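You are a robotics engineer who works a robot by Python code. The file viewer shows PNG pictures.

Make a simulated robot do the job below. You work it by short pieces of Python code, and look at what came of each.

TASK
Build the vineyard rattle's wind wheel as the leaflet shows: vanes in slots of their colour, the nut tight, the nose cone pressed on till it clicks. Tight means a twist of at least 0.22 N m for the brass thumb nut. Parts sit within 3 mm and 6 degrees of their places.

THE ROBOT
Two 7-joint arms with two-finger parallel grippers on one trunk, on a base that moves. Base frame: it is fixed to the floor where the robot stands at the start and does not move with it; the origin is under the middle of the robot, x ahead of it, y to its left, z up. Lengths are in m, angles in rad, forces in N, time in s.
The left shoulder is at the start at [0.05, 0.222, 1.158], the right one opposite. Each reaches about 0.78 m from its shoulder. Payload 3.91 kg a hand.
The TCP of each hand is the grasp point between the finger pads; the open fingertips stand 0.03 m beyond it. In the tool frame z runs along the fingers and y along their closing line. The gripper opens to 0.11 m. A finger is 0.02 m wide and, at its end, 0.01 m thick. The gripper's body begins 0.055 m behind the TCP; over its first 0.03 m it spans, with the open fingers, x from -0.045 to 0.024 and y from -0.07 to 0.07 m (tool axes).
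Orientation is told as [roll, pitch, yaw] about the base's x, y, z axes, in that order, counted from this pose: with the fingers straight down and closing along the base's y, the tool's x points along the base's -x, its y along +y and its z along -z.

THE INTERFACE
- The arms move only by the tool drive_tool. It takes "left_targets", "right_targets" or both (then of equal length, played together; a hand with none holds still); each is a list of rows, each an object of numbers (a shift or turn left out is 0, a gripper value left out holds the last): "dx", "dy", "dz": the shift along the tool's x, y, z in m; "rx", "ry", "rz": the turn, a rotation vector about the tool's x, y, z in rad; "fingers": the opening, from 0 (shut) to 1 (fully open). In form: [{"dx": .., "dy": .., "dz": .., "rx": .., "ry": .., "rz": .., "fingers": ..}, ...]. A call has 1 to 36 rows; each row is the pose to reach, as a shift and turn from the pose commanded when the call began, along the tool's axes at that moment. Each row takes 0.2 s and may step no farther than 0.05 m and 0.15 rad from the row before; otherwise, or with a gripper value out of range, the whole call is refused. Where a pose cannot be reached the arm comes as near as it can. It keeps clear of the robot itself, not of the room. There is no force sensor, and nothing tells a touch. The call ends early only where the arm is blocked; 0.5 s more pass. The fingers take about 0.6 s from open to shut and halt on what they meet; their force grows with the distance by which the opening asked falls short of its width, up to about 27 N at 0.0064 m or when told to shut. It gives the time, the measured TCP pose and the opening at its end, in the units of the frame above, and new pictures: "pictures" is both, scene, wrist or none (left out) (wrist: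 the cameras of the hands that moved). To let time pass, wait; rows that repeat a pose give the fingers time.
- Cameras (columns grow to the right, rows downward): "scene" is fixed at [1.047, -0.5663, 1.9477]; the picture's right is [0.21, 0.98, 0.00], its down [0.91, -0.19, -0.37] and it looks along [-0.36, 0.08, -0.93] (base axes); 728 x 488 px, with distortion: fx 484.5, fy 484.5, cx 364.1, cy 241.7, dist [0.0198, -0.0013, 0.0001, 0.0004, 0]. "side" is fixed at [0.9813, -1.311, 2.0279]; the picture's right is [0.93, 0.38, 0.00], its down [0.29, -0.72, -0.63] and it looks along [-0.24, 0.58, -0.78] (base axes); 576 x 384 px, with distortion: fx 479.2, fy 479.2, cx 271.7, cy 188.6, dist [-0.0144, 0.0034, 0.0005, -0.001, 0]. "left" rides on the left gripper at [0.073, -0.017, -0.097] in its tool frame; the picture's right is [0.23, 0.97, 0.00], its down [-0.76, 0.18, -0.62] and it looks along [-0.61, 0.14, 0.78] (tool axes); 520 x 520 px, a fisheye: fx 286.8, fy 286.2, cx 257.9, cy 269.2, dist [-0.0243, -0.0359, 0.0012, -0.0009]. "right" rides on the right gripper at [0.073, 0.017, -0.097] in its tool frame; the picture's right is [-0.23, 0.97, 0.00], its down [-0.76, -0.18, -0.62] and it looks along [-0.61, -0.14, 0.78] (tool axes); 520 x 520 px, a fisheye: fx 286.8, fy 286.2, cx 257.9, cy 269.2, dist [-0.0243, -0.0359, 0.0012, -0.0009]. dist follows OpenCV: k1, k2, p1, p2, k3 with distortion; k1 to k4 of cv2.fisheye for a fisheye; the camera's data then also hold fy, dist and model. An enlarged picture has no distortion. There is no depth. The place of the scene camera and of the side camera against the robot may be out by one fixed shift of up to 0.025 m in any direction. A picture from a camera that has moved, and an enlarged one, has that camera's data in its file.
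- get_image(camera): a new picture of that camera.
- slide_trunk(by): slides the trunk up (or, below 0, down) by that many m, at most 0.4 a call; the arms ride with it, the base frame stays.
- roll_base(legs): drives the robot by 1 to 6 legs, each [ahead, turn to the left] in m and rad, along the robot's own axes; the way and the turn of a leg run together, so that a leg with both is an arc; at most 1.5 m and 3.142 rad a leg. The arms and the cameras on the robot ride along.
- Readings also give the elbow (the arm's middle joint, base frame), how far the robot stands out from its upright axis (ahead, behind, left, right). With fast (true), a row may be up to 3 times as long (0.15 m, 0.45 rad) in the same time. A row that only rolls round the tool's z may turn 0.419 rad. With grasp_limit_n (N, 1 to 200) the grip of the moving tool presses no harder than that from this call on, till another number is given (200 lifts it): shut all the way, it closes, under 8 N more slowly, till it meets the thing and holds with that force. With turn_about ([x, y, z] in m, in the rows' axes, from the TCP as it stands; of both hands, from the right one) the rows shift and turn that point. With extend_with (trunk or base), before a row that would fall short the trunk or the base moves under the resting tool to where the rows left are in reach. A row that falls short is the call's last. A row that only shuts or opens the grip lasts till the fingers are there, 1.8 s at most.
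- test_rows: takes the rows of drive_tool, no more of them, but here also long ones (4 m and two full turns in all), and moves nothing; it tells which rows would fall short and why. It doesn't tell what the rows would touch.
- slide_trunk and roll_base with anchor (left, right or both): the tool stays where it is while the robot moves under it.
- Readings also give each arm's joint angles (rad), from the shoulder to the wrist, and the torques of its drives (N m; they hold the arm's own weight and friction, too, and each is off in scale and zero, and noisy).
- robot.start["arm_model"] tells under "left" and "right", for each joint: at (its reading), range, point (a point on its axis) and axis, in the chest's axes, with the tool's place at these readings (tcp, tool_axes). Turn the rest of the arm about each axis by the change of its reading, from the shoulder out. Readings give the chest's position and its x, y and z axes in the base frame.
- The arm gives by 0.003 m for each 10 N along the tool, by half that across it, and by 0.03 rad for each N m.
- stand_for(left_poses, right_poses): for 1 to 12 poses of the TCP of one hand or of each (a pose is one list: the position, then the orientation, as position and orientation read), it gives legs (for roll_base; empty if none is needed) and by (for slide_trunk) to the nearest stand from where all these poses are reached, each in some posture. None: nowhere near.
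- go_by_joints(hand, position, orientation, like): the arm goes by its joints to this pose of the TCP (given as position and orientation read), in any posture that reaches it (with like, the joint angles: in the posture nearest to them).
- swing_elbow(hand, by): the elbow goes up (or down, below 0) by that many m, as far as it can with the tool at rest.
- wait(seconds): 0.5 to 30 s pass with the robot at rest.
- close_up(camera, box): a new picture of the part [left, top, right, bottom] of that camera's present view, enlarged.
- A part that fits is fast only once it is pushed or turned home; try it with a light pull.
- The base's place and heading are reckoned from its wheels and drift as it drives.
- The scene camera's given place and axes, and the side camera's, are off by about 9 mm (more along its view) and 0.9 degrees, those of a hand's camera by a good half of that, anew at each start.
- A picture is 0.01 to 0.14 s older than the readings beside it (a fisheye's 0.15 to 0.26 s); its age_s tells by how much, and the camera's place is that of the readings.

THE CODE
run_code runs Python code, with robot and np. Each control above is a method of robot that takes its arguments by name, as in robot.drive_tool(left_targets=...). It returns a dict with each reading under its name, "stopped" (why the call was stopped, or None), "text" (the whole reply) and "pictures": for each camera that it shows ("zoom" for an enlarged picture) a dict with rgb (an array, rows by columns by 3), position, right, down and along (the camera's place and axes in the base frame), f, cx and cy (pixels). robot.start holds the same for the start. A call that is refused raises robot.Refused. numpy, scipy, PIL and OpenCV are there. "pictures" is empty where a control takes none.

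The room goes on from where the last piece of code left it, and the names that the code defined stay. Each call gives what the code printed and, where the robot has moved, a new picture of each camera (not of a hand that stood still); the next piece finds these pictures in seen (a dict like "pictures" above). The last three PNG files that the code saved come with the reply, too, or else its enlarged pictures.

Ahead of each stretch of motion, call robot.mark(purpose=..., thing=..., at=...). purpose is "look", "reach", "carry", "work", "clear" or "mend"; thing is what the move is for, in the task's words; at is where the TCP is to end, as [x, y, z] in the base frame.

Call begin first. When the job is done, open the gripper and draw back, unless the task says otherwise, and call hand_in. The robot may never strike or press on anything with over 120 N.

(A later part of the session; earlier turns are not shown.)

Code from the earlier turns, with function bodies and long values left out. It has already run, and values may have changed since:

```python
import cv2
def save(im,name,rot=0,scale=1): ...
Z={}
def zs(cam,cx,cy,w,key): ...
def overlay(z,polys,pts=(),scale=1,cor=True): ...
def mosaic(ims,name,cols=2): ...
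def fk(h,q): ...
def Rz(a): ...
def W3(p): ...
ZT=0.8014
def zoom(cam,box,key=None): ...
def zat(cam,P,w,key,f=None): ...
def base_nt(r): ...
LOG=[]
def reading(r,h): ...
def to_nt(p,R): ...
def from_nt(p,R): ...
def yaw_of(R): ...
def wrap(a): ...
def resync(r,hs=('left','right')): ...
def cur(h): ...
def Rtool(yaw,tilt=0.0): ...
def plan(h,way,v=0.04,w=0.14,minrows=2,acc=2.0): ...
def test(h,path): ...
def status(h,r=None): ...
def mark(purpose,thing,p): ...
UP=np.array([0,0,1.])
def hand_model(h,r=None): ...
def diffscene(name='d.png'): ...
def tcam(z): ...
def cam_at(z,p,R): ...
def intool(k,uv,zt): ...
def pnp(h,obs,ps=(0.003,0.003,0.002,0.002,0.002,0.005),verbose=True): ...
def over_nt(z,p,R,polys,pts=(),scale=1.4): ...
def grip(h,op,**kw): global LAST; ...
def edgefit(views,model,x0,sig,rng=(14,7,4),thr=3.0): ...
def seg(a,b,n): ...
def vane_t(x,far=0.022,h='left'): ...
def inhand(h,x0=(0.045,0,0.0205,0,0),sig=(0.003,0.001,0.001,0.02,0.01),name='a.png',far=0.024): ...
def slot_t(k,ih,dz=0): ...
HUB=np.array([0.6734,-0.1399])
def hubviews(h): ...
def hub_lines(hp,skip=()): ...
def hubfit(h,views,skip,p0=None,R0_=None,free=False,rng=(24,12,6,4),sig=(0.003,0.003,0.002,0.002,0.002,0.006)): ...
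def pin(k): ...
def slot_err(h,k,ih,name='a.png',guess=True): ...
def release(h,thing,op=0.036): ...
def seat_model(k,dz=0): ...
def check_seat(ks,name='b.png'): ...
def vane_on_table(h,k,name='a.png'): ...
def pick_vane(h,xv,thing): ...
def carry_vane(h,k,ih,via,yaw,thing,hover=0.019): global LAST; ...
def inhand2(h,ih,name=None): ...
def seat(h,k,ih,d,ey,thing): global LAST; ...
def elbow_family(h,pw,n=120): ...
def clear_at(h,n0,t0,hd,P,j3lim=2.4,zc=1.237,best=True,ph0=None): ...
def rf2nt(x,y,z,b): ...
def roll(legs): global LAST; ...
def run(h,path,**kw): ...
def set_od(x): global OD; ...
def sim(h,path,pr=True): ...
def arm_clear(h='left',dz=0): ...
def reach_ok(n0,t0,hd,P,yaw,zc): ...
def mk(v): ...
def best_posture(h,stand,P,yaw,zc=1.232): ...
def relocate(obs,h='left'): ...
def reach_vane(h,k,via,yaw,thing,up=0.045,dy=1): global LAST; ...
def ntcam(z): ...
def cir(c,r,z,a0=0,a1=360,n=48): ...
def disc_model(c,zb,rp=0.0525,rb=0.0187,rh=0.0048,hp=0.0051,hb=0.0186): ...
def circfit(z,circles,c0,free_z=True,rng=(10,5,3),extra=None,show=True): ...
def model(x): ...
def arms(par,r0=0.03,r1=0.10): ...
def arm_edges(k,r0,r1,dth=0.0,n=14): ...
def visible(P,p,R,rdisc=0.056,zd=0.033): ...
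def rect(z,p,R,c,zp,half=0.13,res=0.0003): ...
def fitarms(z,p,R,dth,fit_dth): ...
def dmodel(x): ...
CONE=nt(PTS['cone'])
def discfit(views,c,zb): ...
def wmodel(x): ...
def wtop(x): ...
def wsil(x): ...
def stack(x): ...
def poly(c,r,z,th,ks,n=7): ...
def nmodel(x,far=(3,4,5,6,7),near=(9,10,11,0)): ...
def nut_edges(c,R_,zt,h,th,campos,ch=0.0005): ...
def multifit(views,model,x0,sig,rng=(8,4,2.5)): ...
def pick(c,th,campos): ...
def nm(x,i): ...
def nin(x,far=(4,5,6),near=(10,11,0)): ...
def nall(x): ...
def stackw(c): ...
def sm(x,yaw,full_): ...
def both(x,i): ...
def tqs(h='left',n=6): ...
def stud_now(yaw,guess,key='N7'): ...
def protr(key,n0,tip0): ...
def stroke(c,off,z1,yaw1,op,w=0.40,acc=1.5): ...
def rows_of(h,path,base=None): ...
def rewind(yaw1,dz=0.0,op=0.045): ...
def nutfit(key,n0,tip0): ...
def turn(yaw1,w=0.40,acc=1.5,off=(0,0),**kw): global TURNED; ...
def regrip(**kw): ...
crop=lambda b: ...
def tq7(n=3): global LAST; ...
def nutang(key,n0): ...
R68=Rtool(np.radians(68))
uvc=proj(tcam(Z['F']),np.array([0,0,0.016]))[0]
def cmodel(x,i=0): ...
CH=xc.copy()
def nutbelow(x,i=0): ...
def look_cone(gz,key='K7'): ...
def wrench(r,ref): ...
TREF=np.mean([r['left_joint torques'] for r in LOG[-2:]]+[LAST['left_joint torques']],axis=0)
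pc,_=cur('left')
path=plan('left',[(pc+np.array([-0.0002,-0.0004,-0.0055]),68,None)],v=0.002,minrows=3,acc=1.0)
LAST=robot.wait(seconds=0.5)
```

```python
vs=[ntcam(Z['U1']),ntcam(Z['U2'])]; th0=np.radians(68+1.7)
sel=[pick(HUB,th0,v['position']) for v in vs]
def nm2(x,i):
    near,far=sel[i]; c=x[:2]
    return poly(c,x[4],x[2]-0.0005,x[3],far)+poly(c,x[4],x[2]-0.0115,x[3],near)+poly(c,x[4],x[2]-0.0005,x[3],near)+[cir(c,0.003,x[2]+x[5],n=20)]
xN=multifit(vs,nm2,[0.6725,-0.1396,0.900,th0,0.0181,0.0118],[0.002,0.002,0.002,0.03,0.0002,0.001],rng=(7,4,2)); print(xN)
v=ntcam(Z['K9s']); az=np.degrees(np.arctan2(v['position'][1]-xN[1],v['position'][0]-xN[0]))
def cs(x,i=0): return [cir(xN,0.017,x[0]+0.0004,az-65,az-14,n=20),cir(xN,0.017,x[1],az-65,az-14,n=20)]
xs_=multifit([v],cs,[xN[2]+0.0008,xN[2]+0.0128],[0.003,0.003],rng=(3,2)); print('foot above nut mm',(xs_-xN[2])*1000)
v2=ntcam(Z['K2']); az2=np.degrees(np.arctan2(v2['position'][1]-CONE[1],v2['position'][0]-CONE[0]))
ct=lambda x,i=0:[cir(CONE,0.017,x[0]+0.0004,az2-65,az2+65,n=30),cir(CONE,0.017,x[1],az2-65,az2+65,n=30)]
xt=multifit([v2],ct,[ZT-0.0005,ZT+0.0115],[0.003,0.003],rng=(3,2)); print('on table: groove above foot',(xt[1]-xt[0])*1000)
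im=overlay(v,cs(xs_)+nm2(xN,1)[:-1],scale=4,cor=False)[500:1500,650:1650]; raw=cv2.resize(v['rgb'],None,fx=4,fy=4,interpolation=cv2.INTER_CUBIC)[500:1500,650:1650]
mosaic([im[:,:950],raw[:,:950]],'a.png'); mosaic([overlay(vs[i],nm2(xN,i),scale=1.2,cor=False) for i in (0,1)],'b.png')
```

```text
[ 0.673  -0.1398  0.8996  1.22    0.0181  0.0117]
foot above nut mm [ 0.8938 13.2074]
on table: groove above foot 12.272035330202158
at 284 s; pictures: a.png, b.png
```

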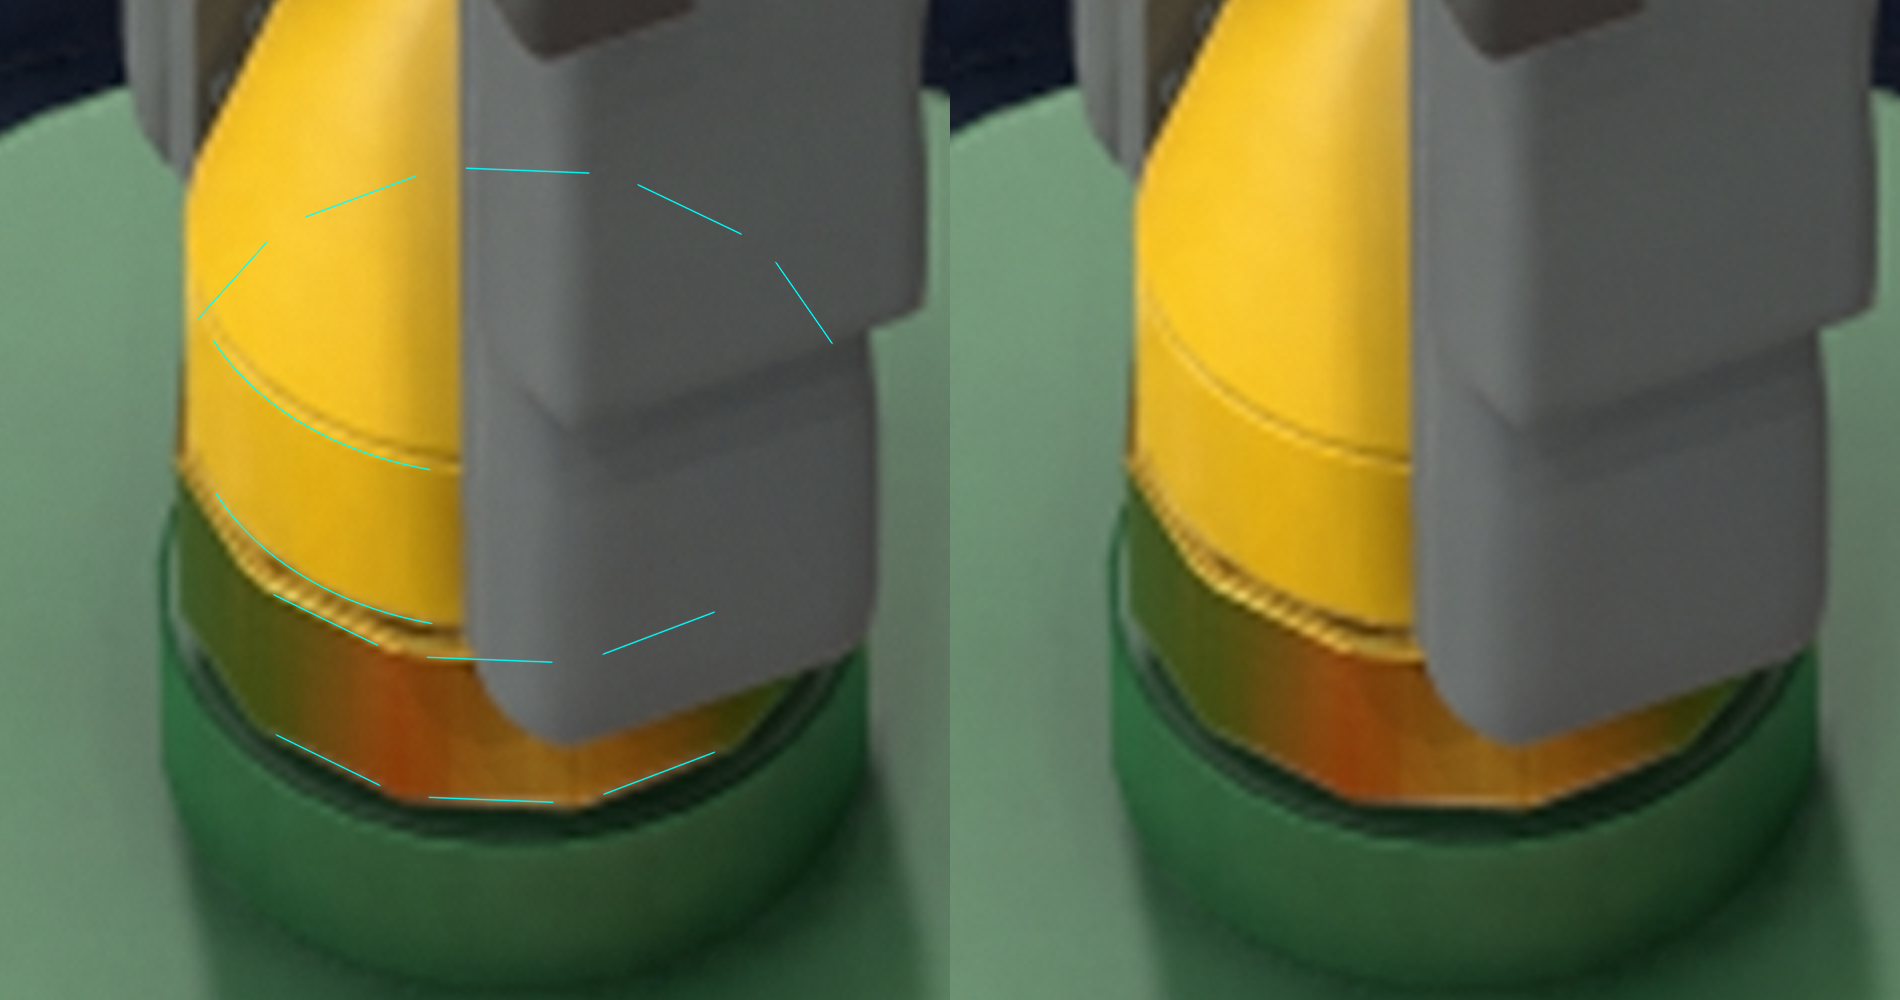

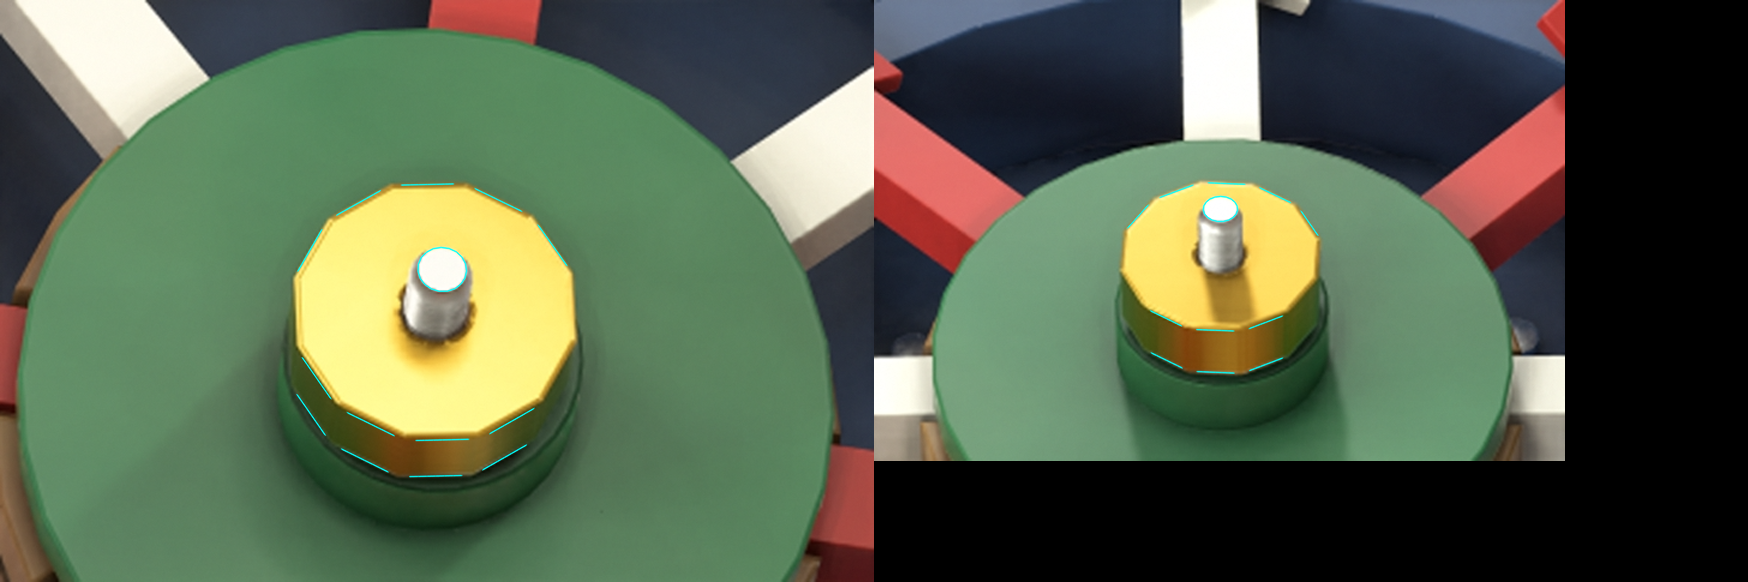

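```python
def gap(key):
    v=ntcam(Z[key]); md=lambda x,i=0:[cir(xN,0.017,x[0]+0.0004,az-65,az-14,n=20),cir(xN,0.017,x[0]+0.0123,az-65,az-14,n=20)]+poly(xN,0.0181,x[1]-0.0115,xN[3],sel[1][0])
    x=multifit([v],md,[xN[2]+0.0005,xN[2]],[0.003,0.003],rng=(4,2)); return round((x[0]-x[1])*1000,2)
print('gaps so far',gap('K8s'),gap('K9s'))
pc,_=cur('left'); mark('work','nose cone',pc+UP*0.005)
path=plan('left',[(pc+np.array([0,-0.0002,-0.006]),68,None)],v=0.004,minrows=2,acc=0.5)
run('left',path); print('push N',wrench(LAST,TREF))
xc_,xn_=look_cone(0.033,'K10'); print('gap',gap('K10s'))
```

```text
gaps so far 1.41 1.39
NOTE ["left joints allow a turn about the tool's z of: [2.618, -3.316]"]
left t 285.2 at [ 0.6716 -0.1404  0.9311] yaw 67.61 err mm [-0.7 -0.6  9.6] mrad [-3. -4. -7.] open 0.0324 
  q [0.895, 1.754, -1.426, 2.309, -1.857, 1.108, -0.358] elbow [0.6613 0.1142 1.2518] chest z 1.2298 tq [-1.12, 2.76, 0.63, -1.25, -0.38, -0.35, 0.18]
push N [  2.1  -1.7 -22.5]
cone foot [ 0.0022 -0.0009  0.0267] nut top [-0.0007 -0.0001  0.0317] gap mm 5.0
gap 1.4
at 285 s; pictures: scene, side, a.png
```

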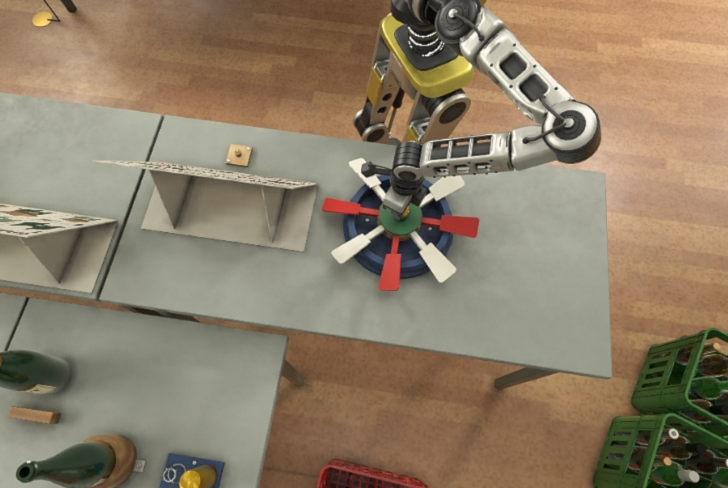

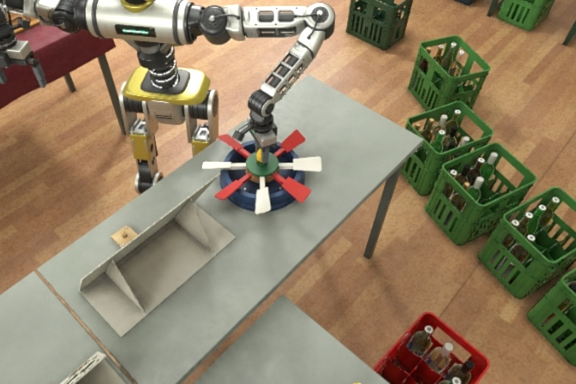

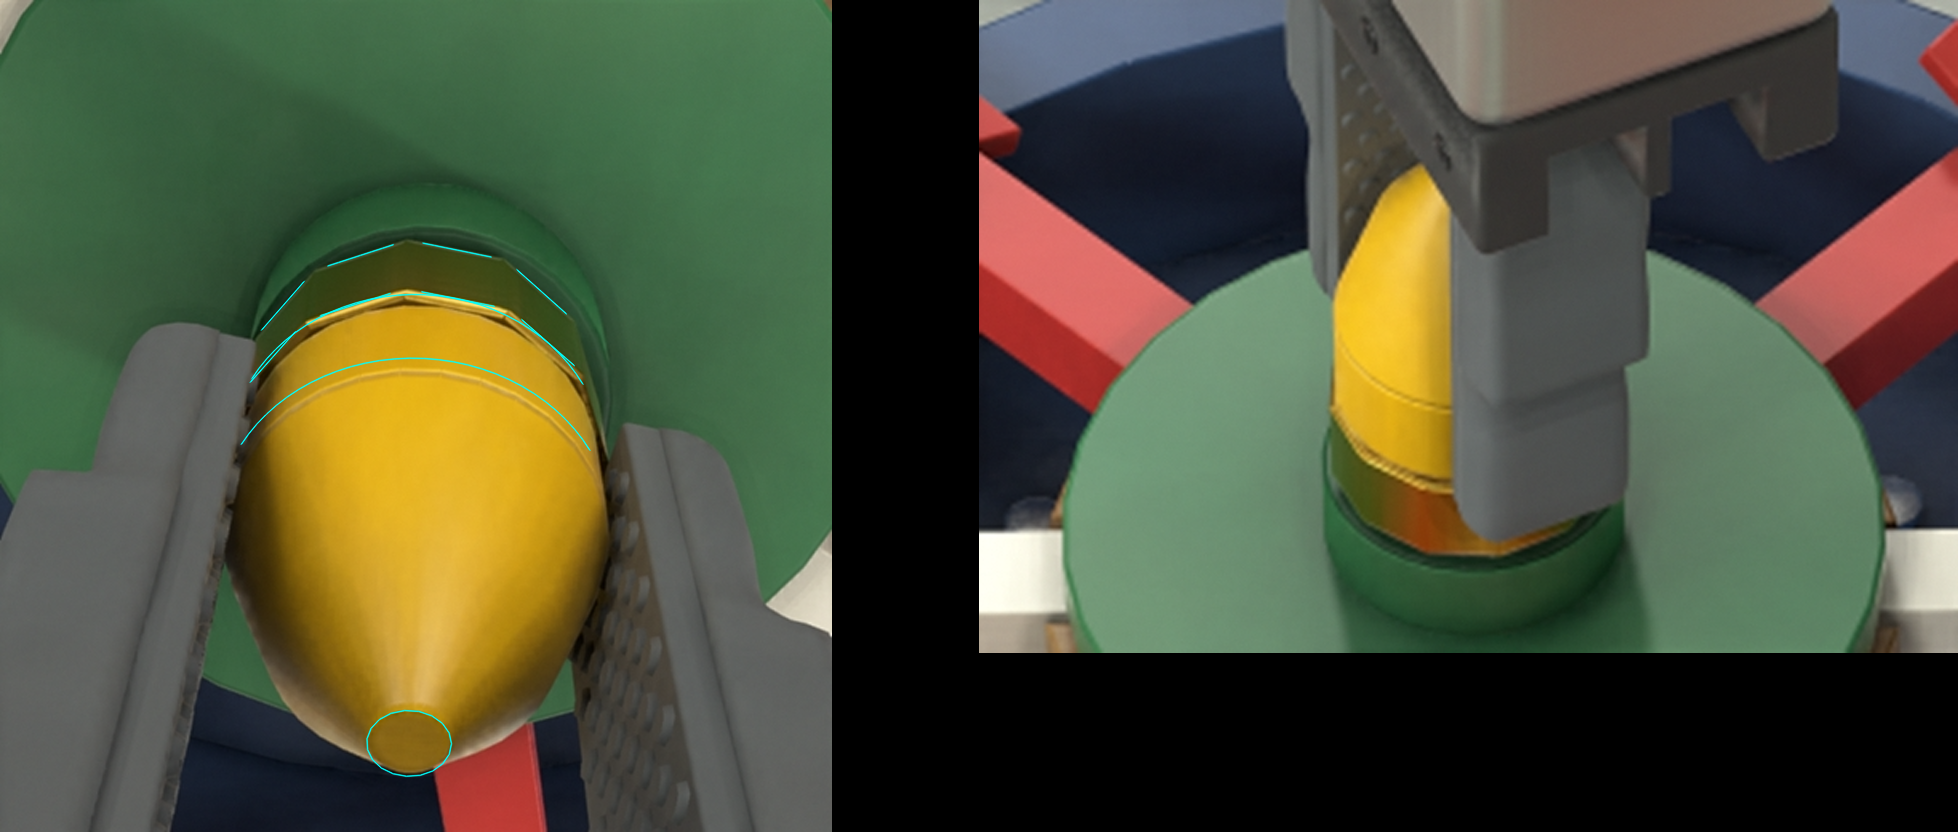

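```python
pc,_=cur('left'); mark('work','nose cone',[pc[0],pc[1],0.9345])
path=plan('left',[(np.array([pc[0],pc[1],0.9345]),68,None)],v=0.004,minrows=3,acc=1.0)
run('left',path); print('push N',wrench(LAST,TREF)); LAST=robot.wait(seconds=0.5); print('push N',wrench(LAST,TREF))
xc_,xn_=look_cone(0.033,'K11'); print('gap',gap('K11s'))
```

```text
NOTE ["left joints allow a turn about the tool's z of: [2.618, -3.316]"]
left t 286.4 at [ 0.6717 -0.1401  0.9315] yaw 67.67 err mm [-0.6 -0.2 -3. ] mrad [-6. -1. -6.] open 0.0325 
  q [0.894, 1.763, -1.422, 2.32, -1.855, 1.107, -0.356] elbow [0.6598 0.1184 1.2532] chest z 1.2276 tq [3.08, 7.57, 5.13, 1.37, 0.24, 0.72, 0.05]
push N [-1.   3.5  9.2]
push N [-0.7  3.3  8. ]
cone foot [-0.0008  0.0005  0.0338] nut top [-0.0007 -0.0001  0.0315] gap mm -2.3
gap -1.08
at 287 s; pictures: scene, side, a.png
```

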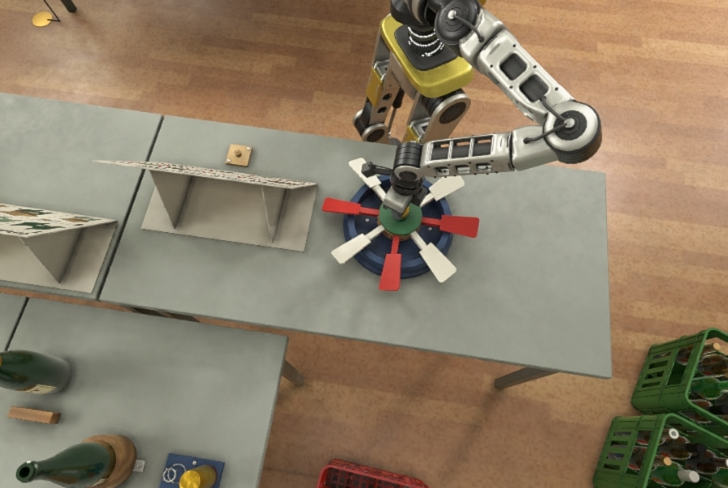

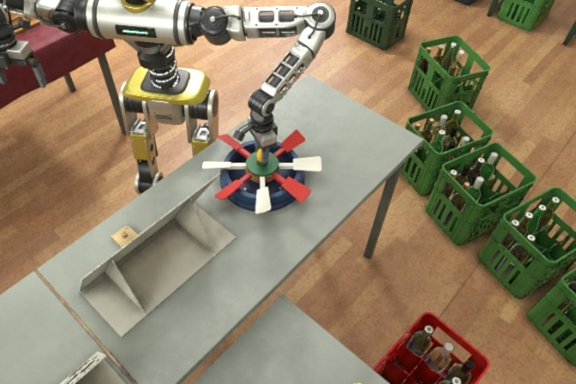

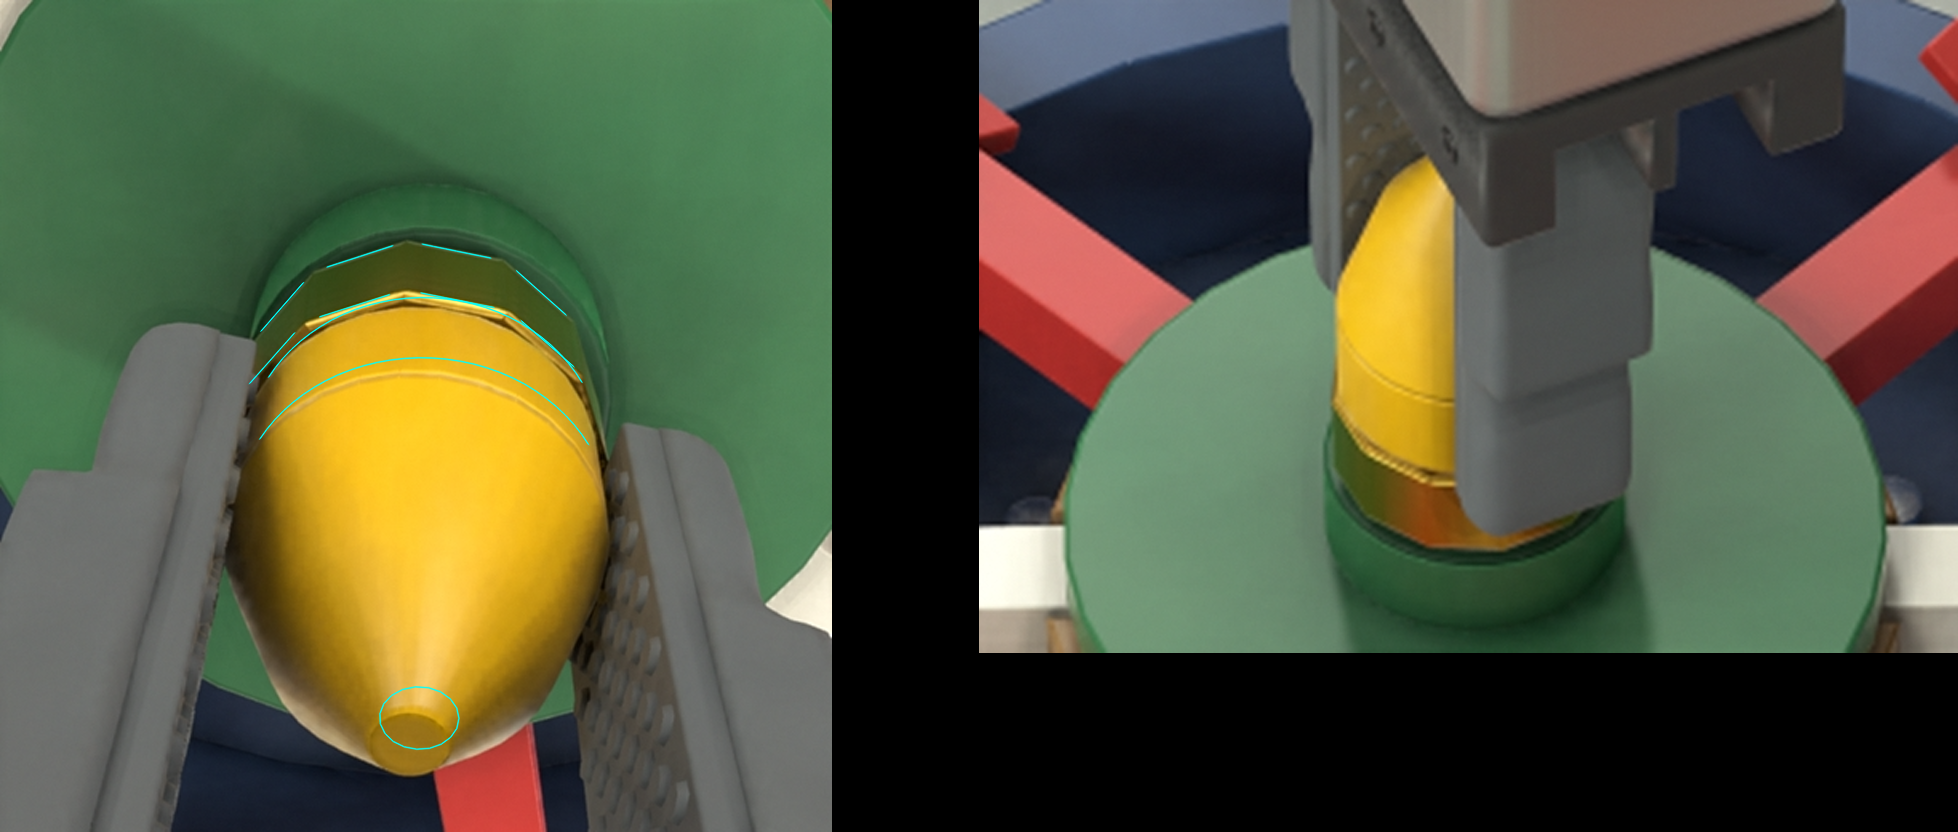

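```python
pc,_=cur('left'); mark('work','nose cone',[pc[0],pc[1],0.9298])
path=plan('left',[(np.array([pc[0]-0.0002,pc[1]-0.0002,0.9298]),68,None)],v=0.003,minrows=2,acc=1.0)
run('left',path); print('push N',wrench(LAST,TREF))
b=zat('side',W3(np.r_[HUB[:2],0.912]),24,'K12s'); print('gap',gap('K12s'))
release('left','nose cone',op=0.055)
p0,_=cur('left'); end=np.array([0.62,0.14,1.05])
path=plan('left',[(p0+UP*0.06,68,0.06),(np.array([0.66,-0.04,1.04]),None,None),(end,68,0.09)]); t=robot.test_rows(left_targets=rows_of('left',path))['text']; print(t); sim('left',path)
save(cv2.resize(b['rgb'],None,fx=1.7,fy=1.7,interpolation=cv2.INTER_CUBIC),'a.png')
```

```text
NOTE ["left joints allow a turn about the tool's z of: [2.618, -3.316]"]
left t 287.8 at [ 0.6714 -0.1392  0.9317] yaw 67.73 err mm [-0.8  0.8  1.9] mrad [-3. -2. -5.] open 0.0325 
  q [0.892, 1.756, -1.422, 2.314, -1.857, 1.108, -0.353] elbow [0.6609 0.1137 1.254 ] chest z 1.2298 tq [1.96, 5.17, 3.91, 0.13, 0.04, 0.09, 0.0]
push N [ 0.2  0.4 -2.5]
gap 1.44
left opening 0.0552 t 288.4 
left hand would fall short: row 8, 9, 10, 11, 12 (row 8: joint 2 at its end (1 is at the shoulder); short by 0.017 m and 0.0 rad; another posture of the arm reaches the last pose; with extend_with the robot looks for a place from which the rows are in reach)
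[ 0.6721 -0.14    0.939 ] 68 [ 0.9   1.76 -1.4   2.32 -1.83  1.13 -0.36] e 0.000 elbow [0.66 0.12 1.26] clear arm 0.242 hand 0.149
[ 0.6683 -0.1051  1.0212] 68 [ 1.04  2.03 -1.27  2.44 -1.56  1.28 -0.55] e 0.000 elbow [0.6  0.16 1.29] clear arm 0.306 hand 0.200
[ 0.6532 -0.0006  1.044 ] 68 [ 1.12  2.5  -1.42  2.46 -1.44  1.22 -1.02] e 0.000 elbow [0.48 0.21 1.33] clear arm 0.410 hand 0.305
[0.629  0.1053 1.0496] 68 [ 1.85  2.54 -1.52  2.24 -1.62  1.98 -1.29] e 0.053 elbow [0.46 0.22 1.17] clear arm 0.473 hand 0.412
[0.62 0.14 1.05] 68 [ 1.81  2.54 -1.5   2.11 -1.62  1.98 -1.42] e 0.072 elbow [0.46 0.22 1.18] clear arm 0.501 hand 0.447
min clear [0.2418 0.1493]
at 288 s; pictures: scene, left, side, a.png
```

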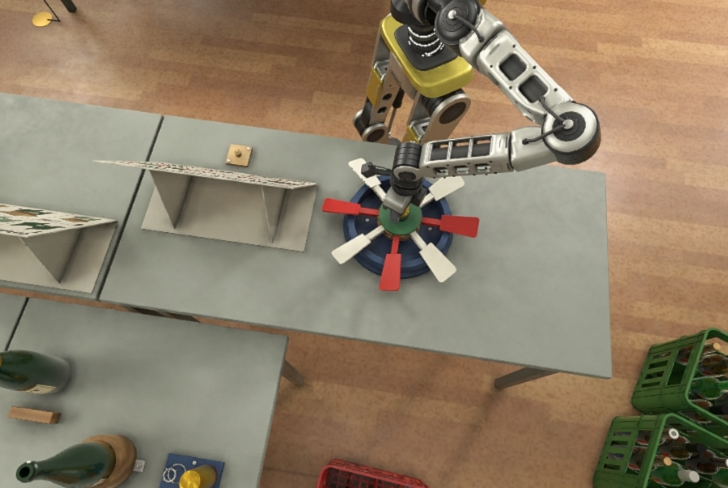

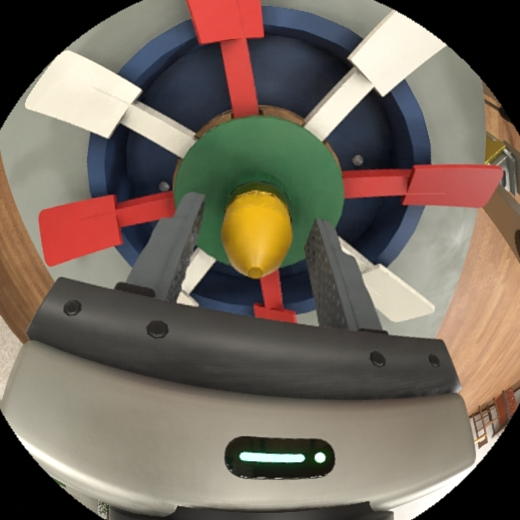

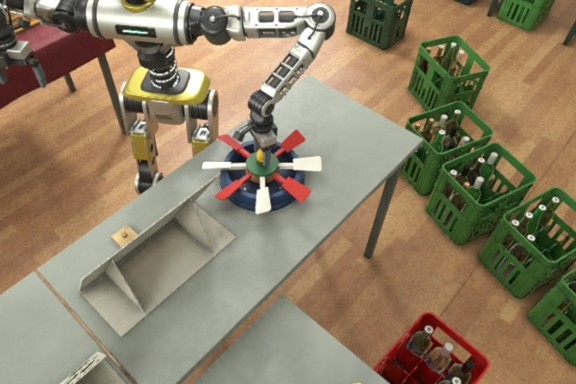

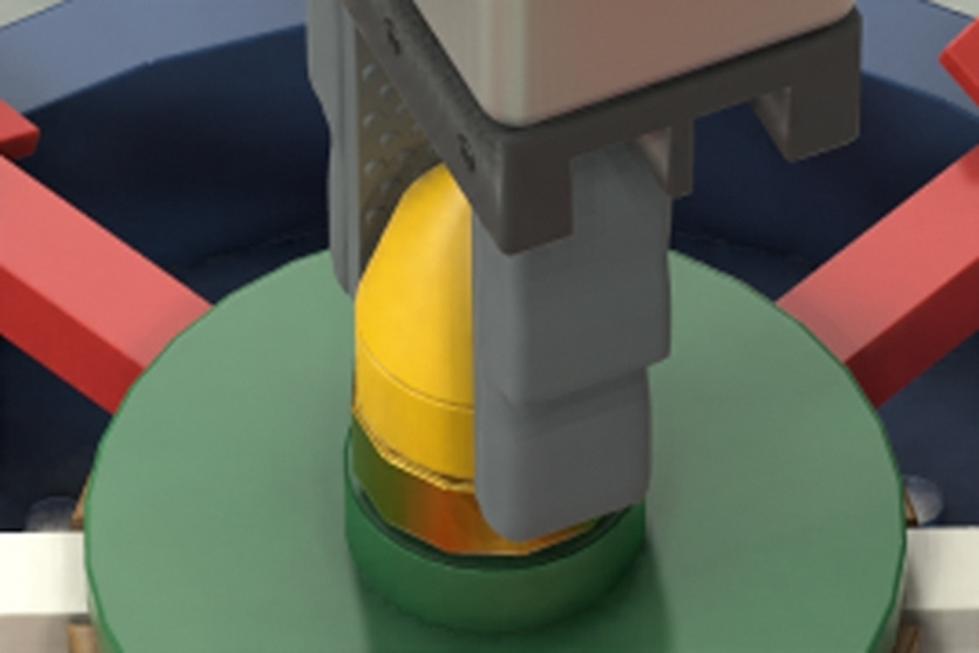

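```python
end=np.array([0.77,0.07,1.05])
path=plan('left',[(p0+UP*0.06,68,0.06),(np.array([0.71,-0.06,1.04]),None,None),(end,68,0.09)]); t=robot.test_rows(left_targets=rows_of('left',path))['text']; print(t)
assert 'every row' in t
mark('clear','nose cone',end); run('left',path); LAST=robot.wait(seconds=1.0)
a=zoom('scene',[310,135,490,300]); b=zoom('side',[192,112,332,218])
a2=zat('scene',W3(np.r_[HUB[:2],0.905]),36,'U3'); b2=zat('side',W3(np.r_[HUB[:2],0.912]),24,'U4')
print('gap',gap('U4'))
tipc=[cir(xN,0.003,xN[2]+0.001+0.039,n=20)]
mosaic([a['rgb'],cv2.resize(b['rgb'],None,fx=1.4,fy=1.4,interpolation=cv2.INTER_CUBIC),overlay(ntcam(a2),tipc,scale=1.15,cor=False),overlay(ntcam(b2),tipc,scale=1.4,cor=False)],'a.png')
diffscene()
```

```text
every row is in reach
NOTE ["left joints allow a turn about the tool's z of: [1.571, -5.411]"]
left t 290.9 at [0.7683 0.0729 1.0496] yaw 67.84 err mm [-1.7  2.9 -0.4] mrad [ 0. -4. -3.] open 0.0895 
  q [1.141, 2.346, -1.429, 1.93, -1.349, 1.307, -1.41] elbow [0.5153 0.1985 1.3104] chest z 1.228 tq [-2.82, 4.56, 5.64, -1.24, -0.07, -0.09, 0.11]
gap 1.44
at 292 s; pictures: scene, left, side, a.png, d.png
```

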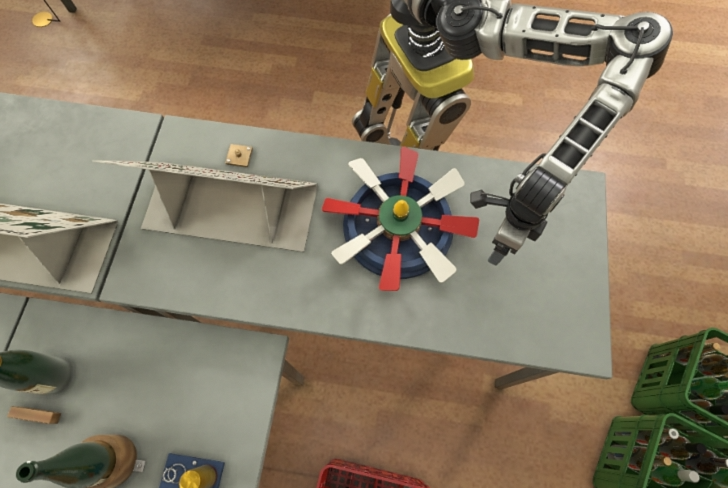

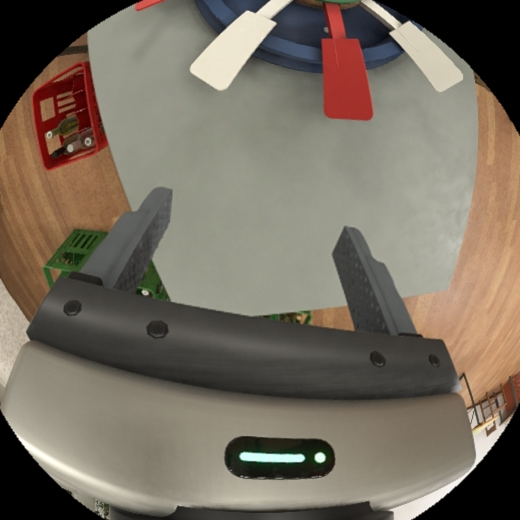

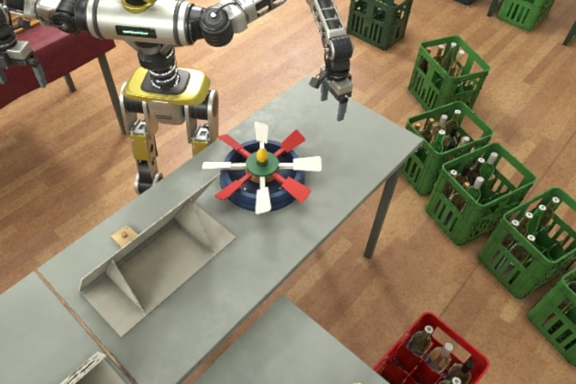

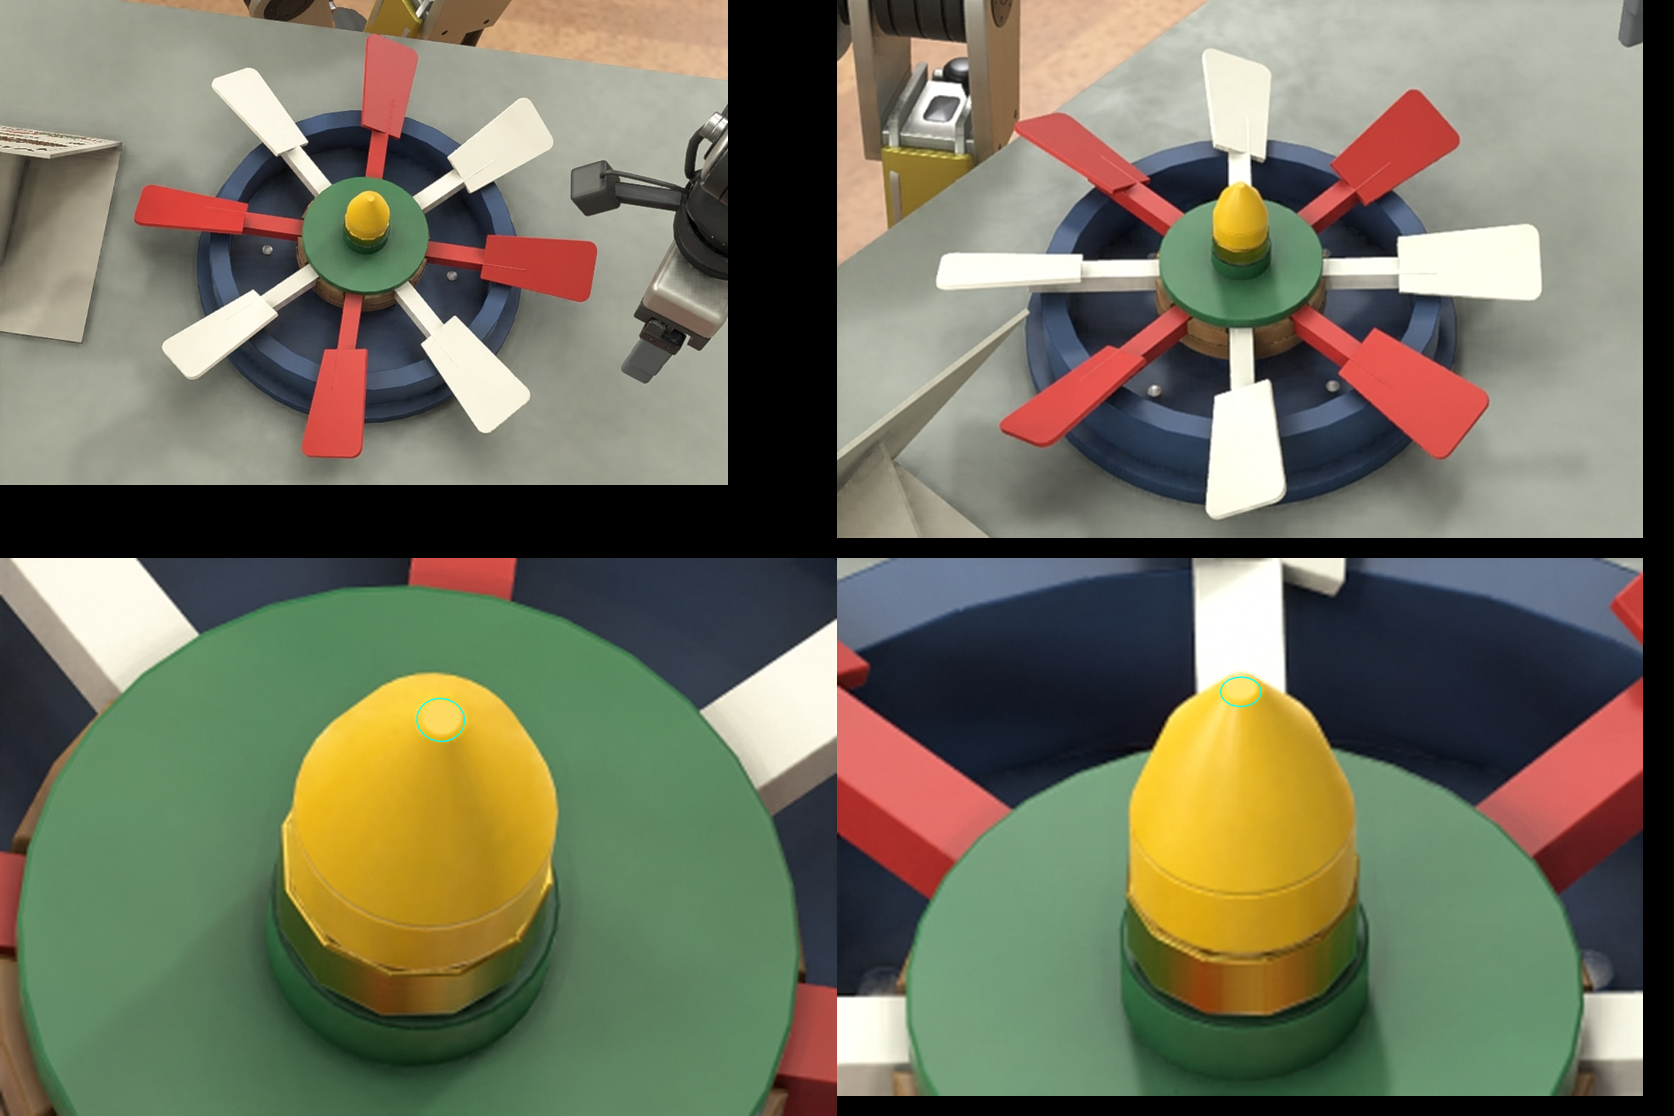

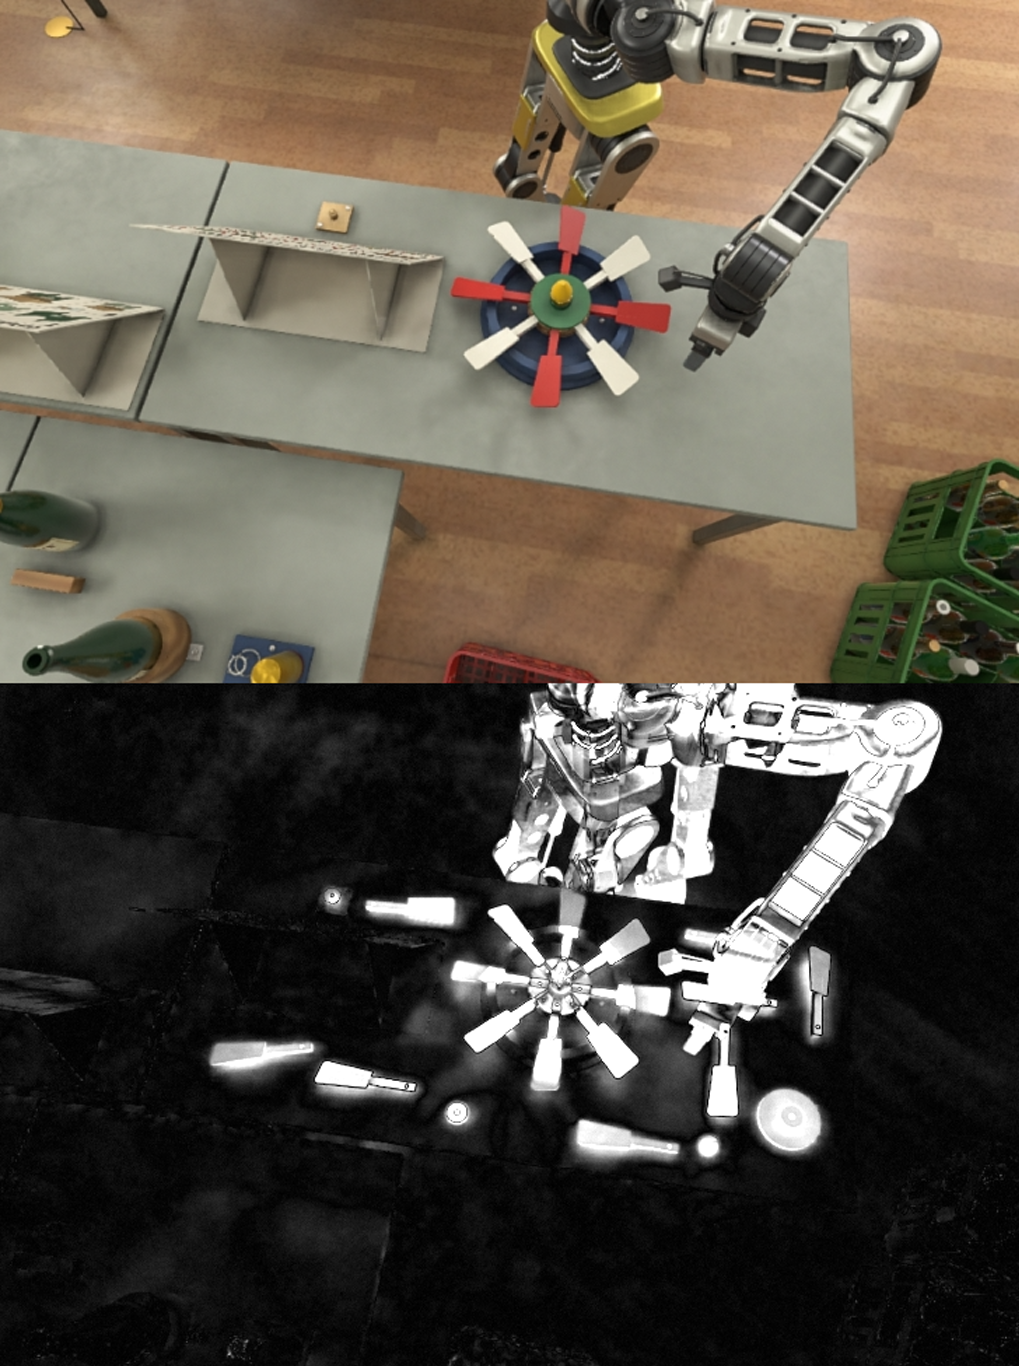

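Request:
hand_in()

```text
Handed in.
```

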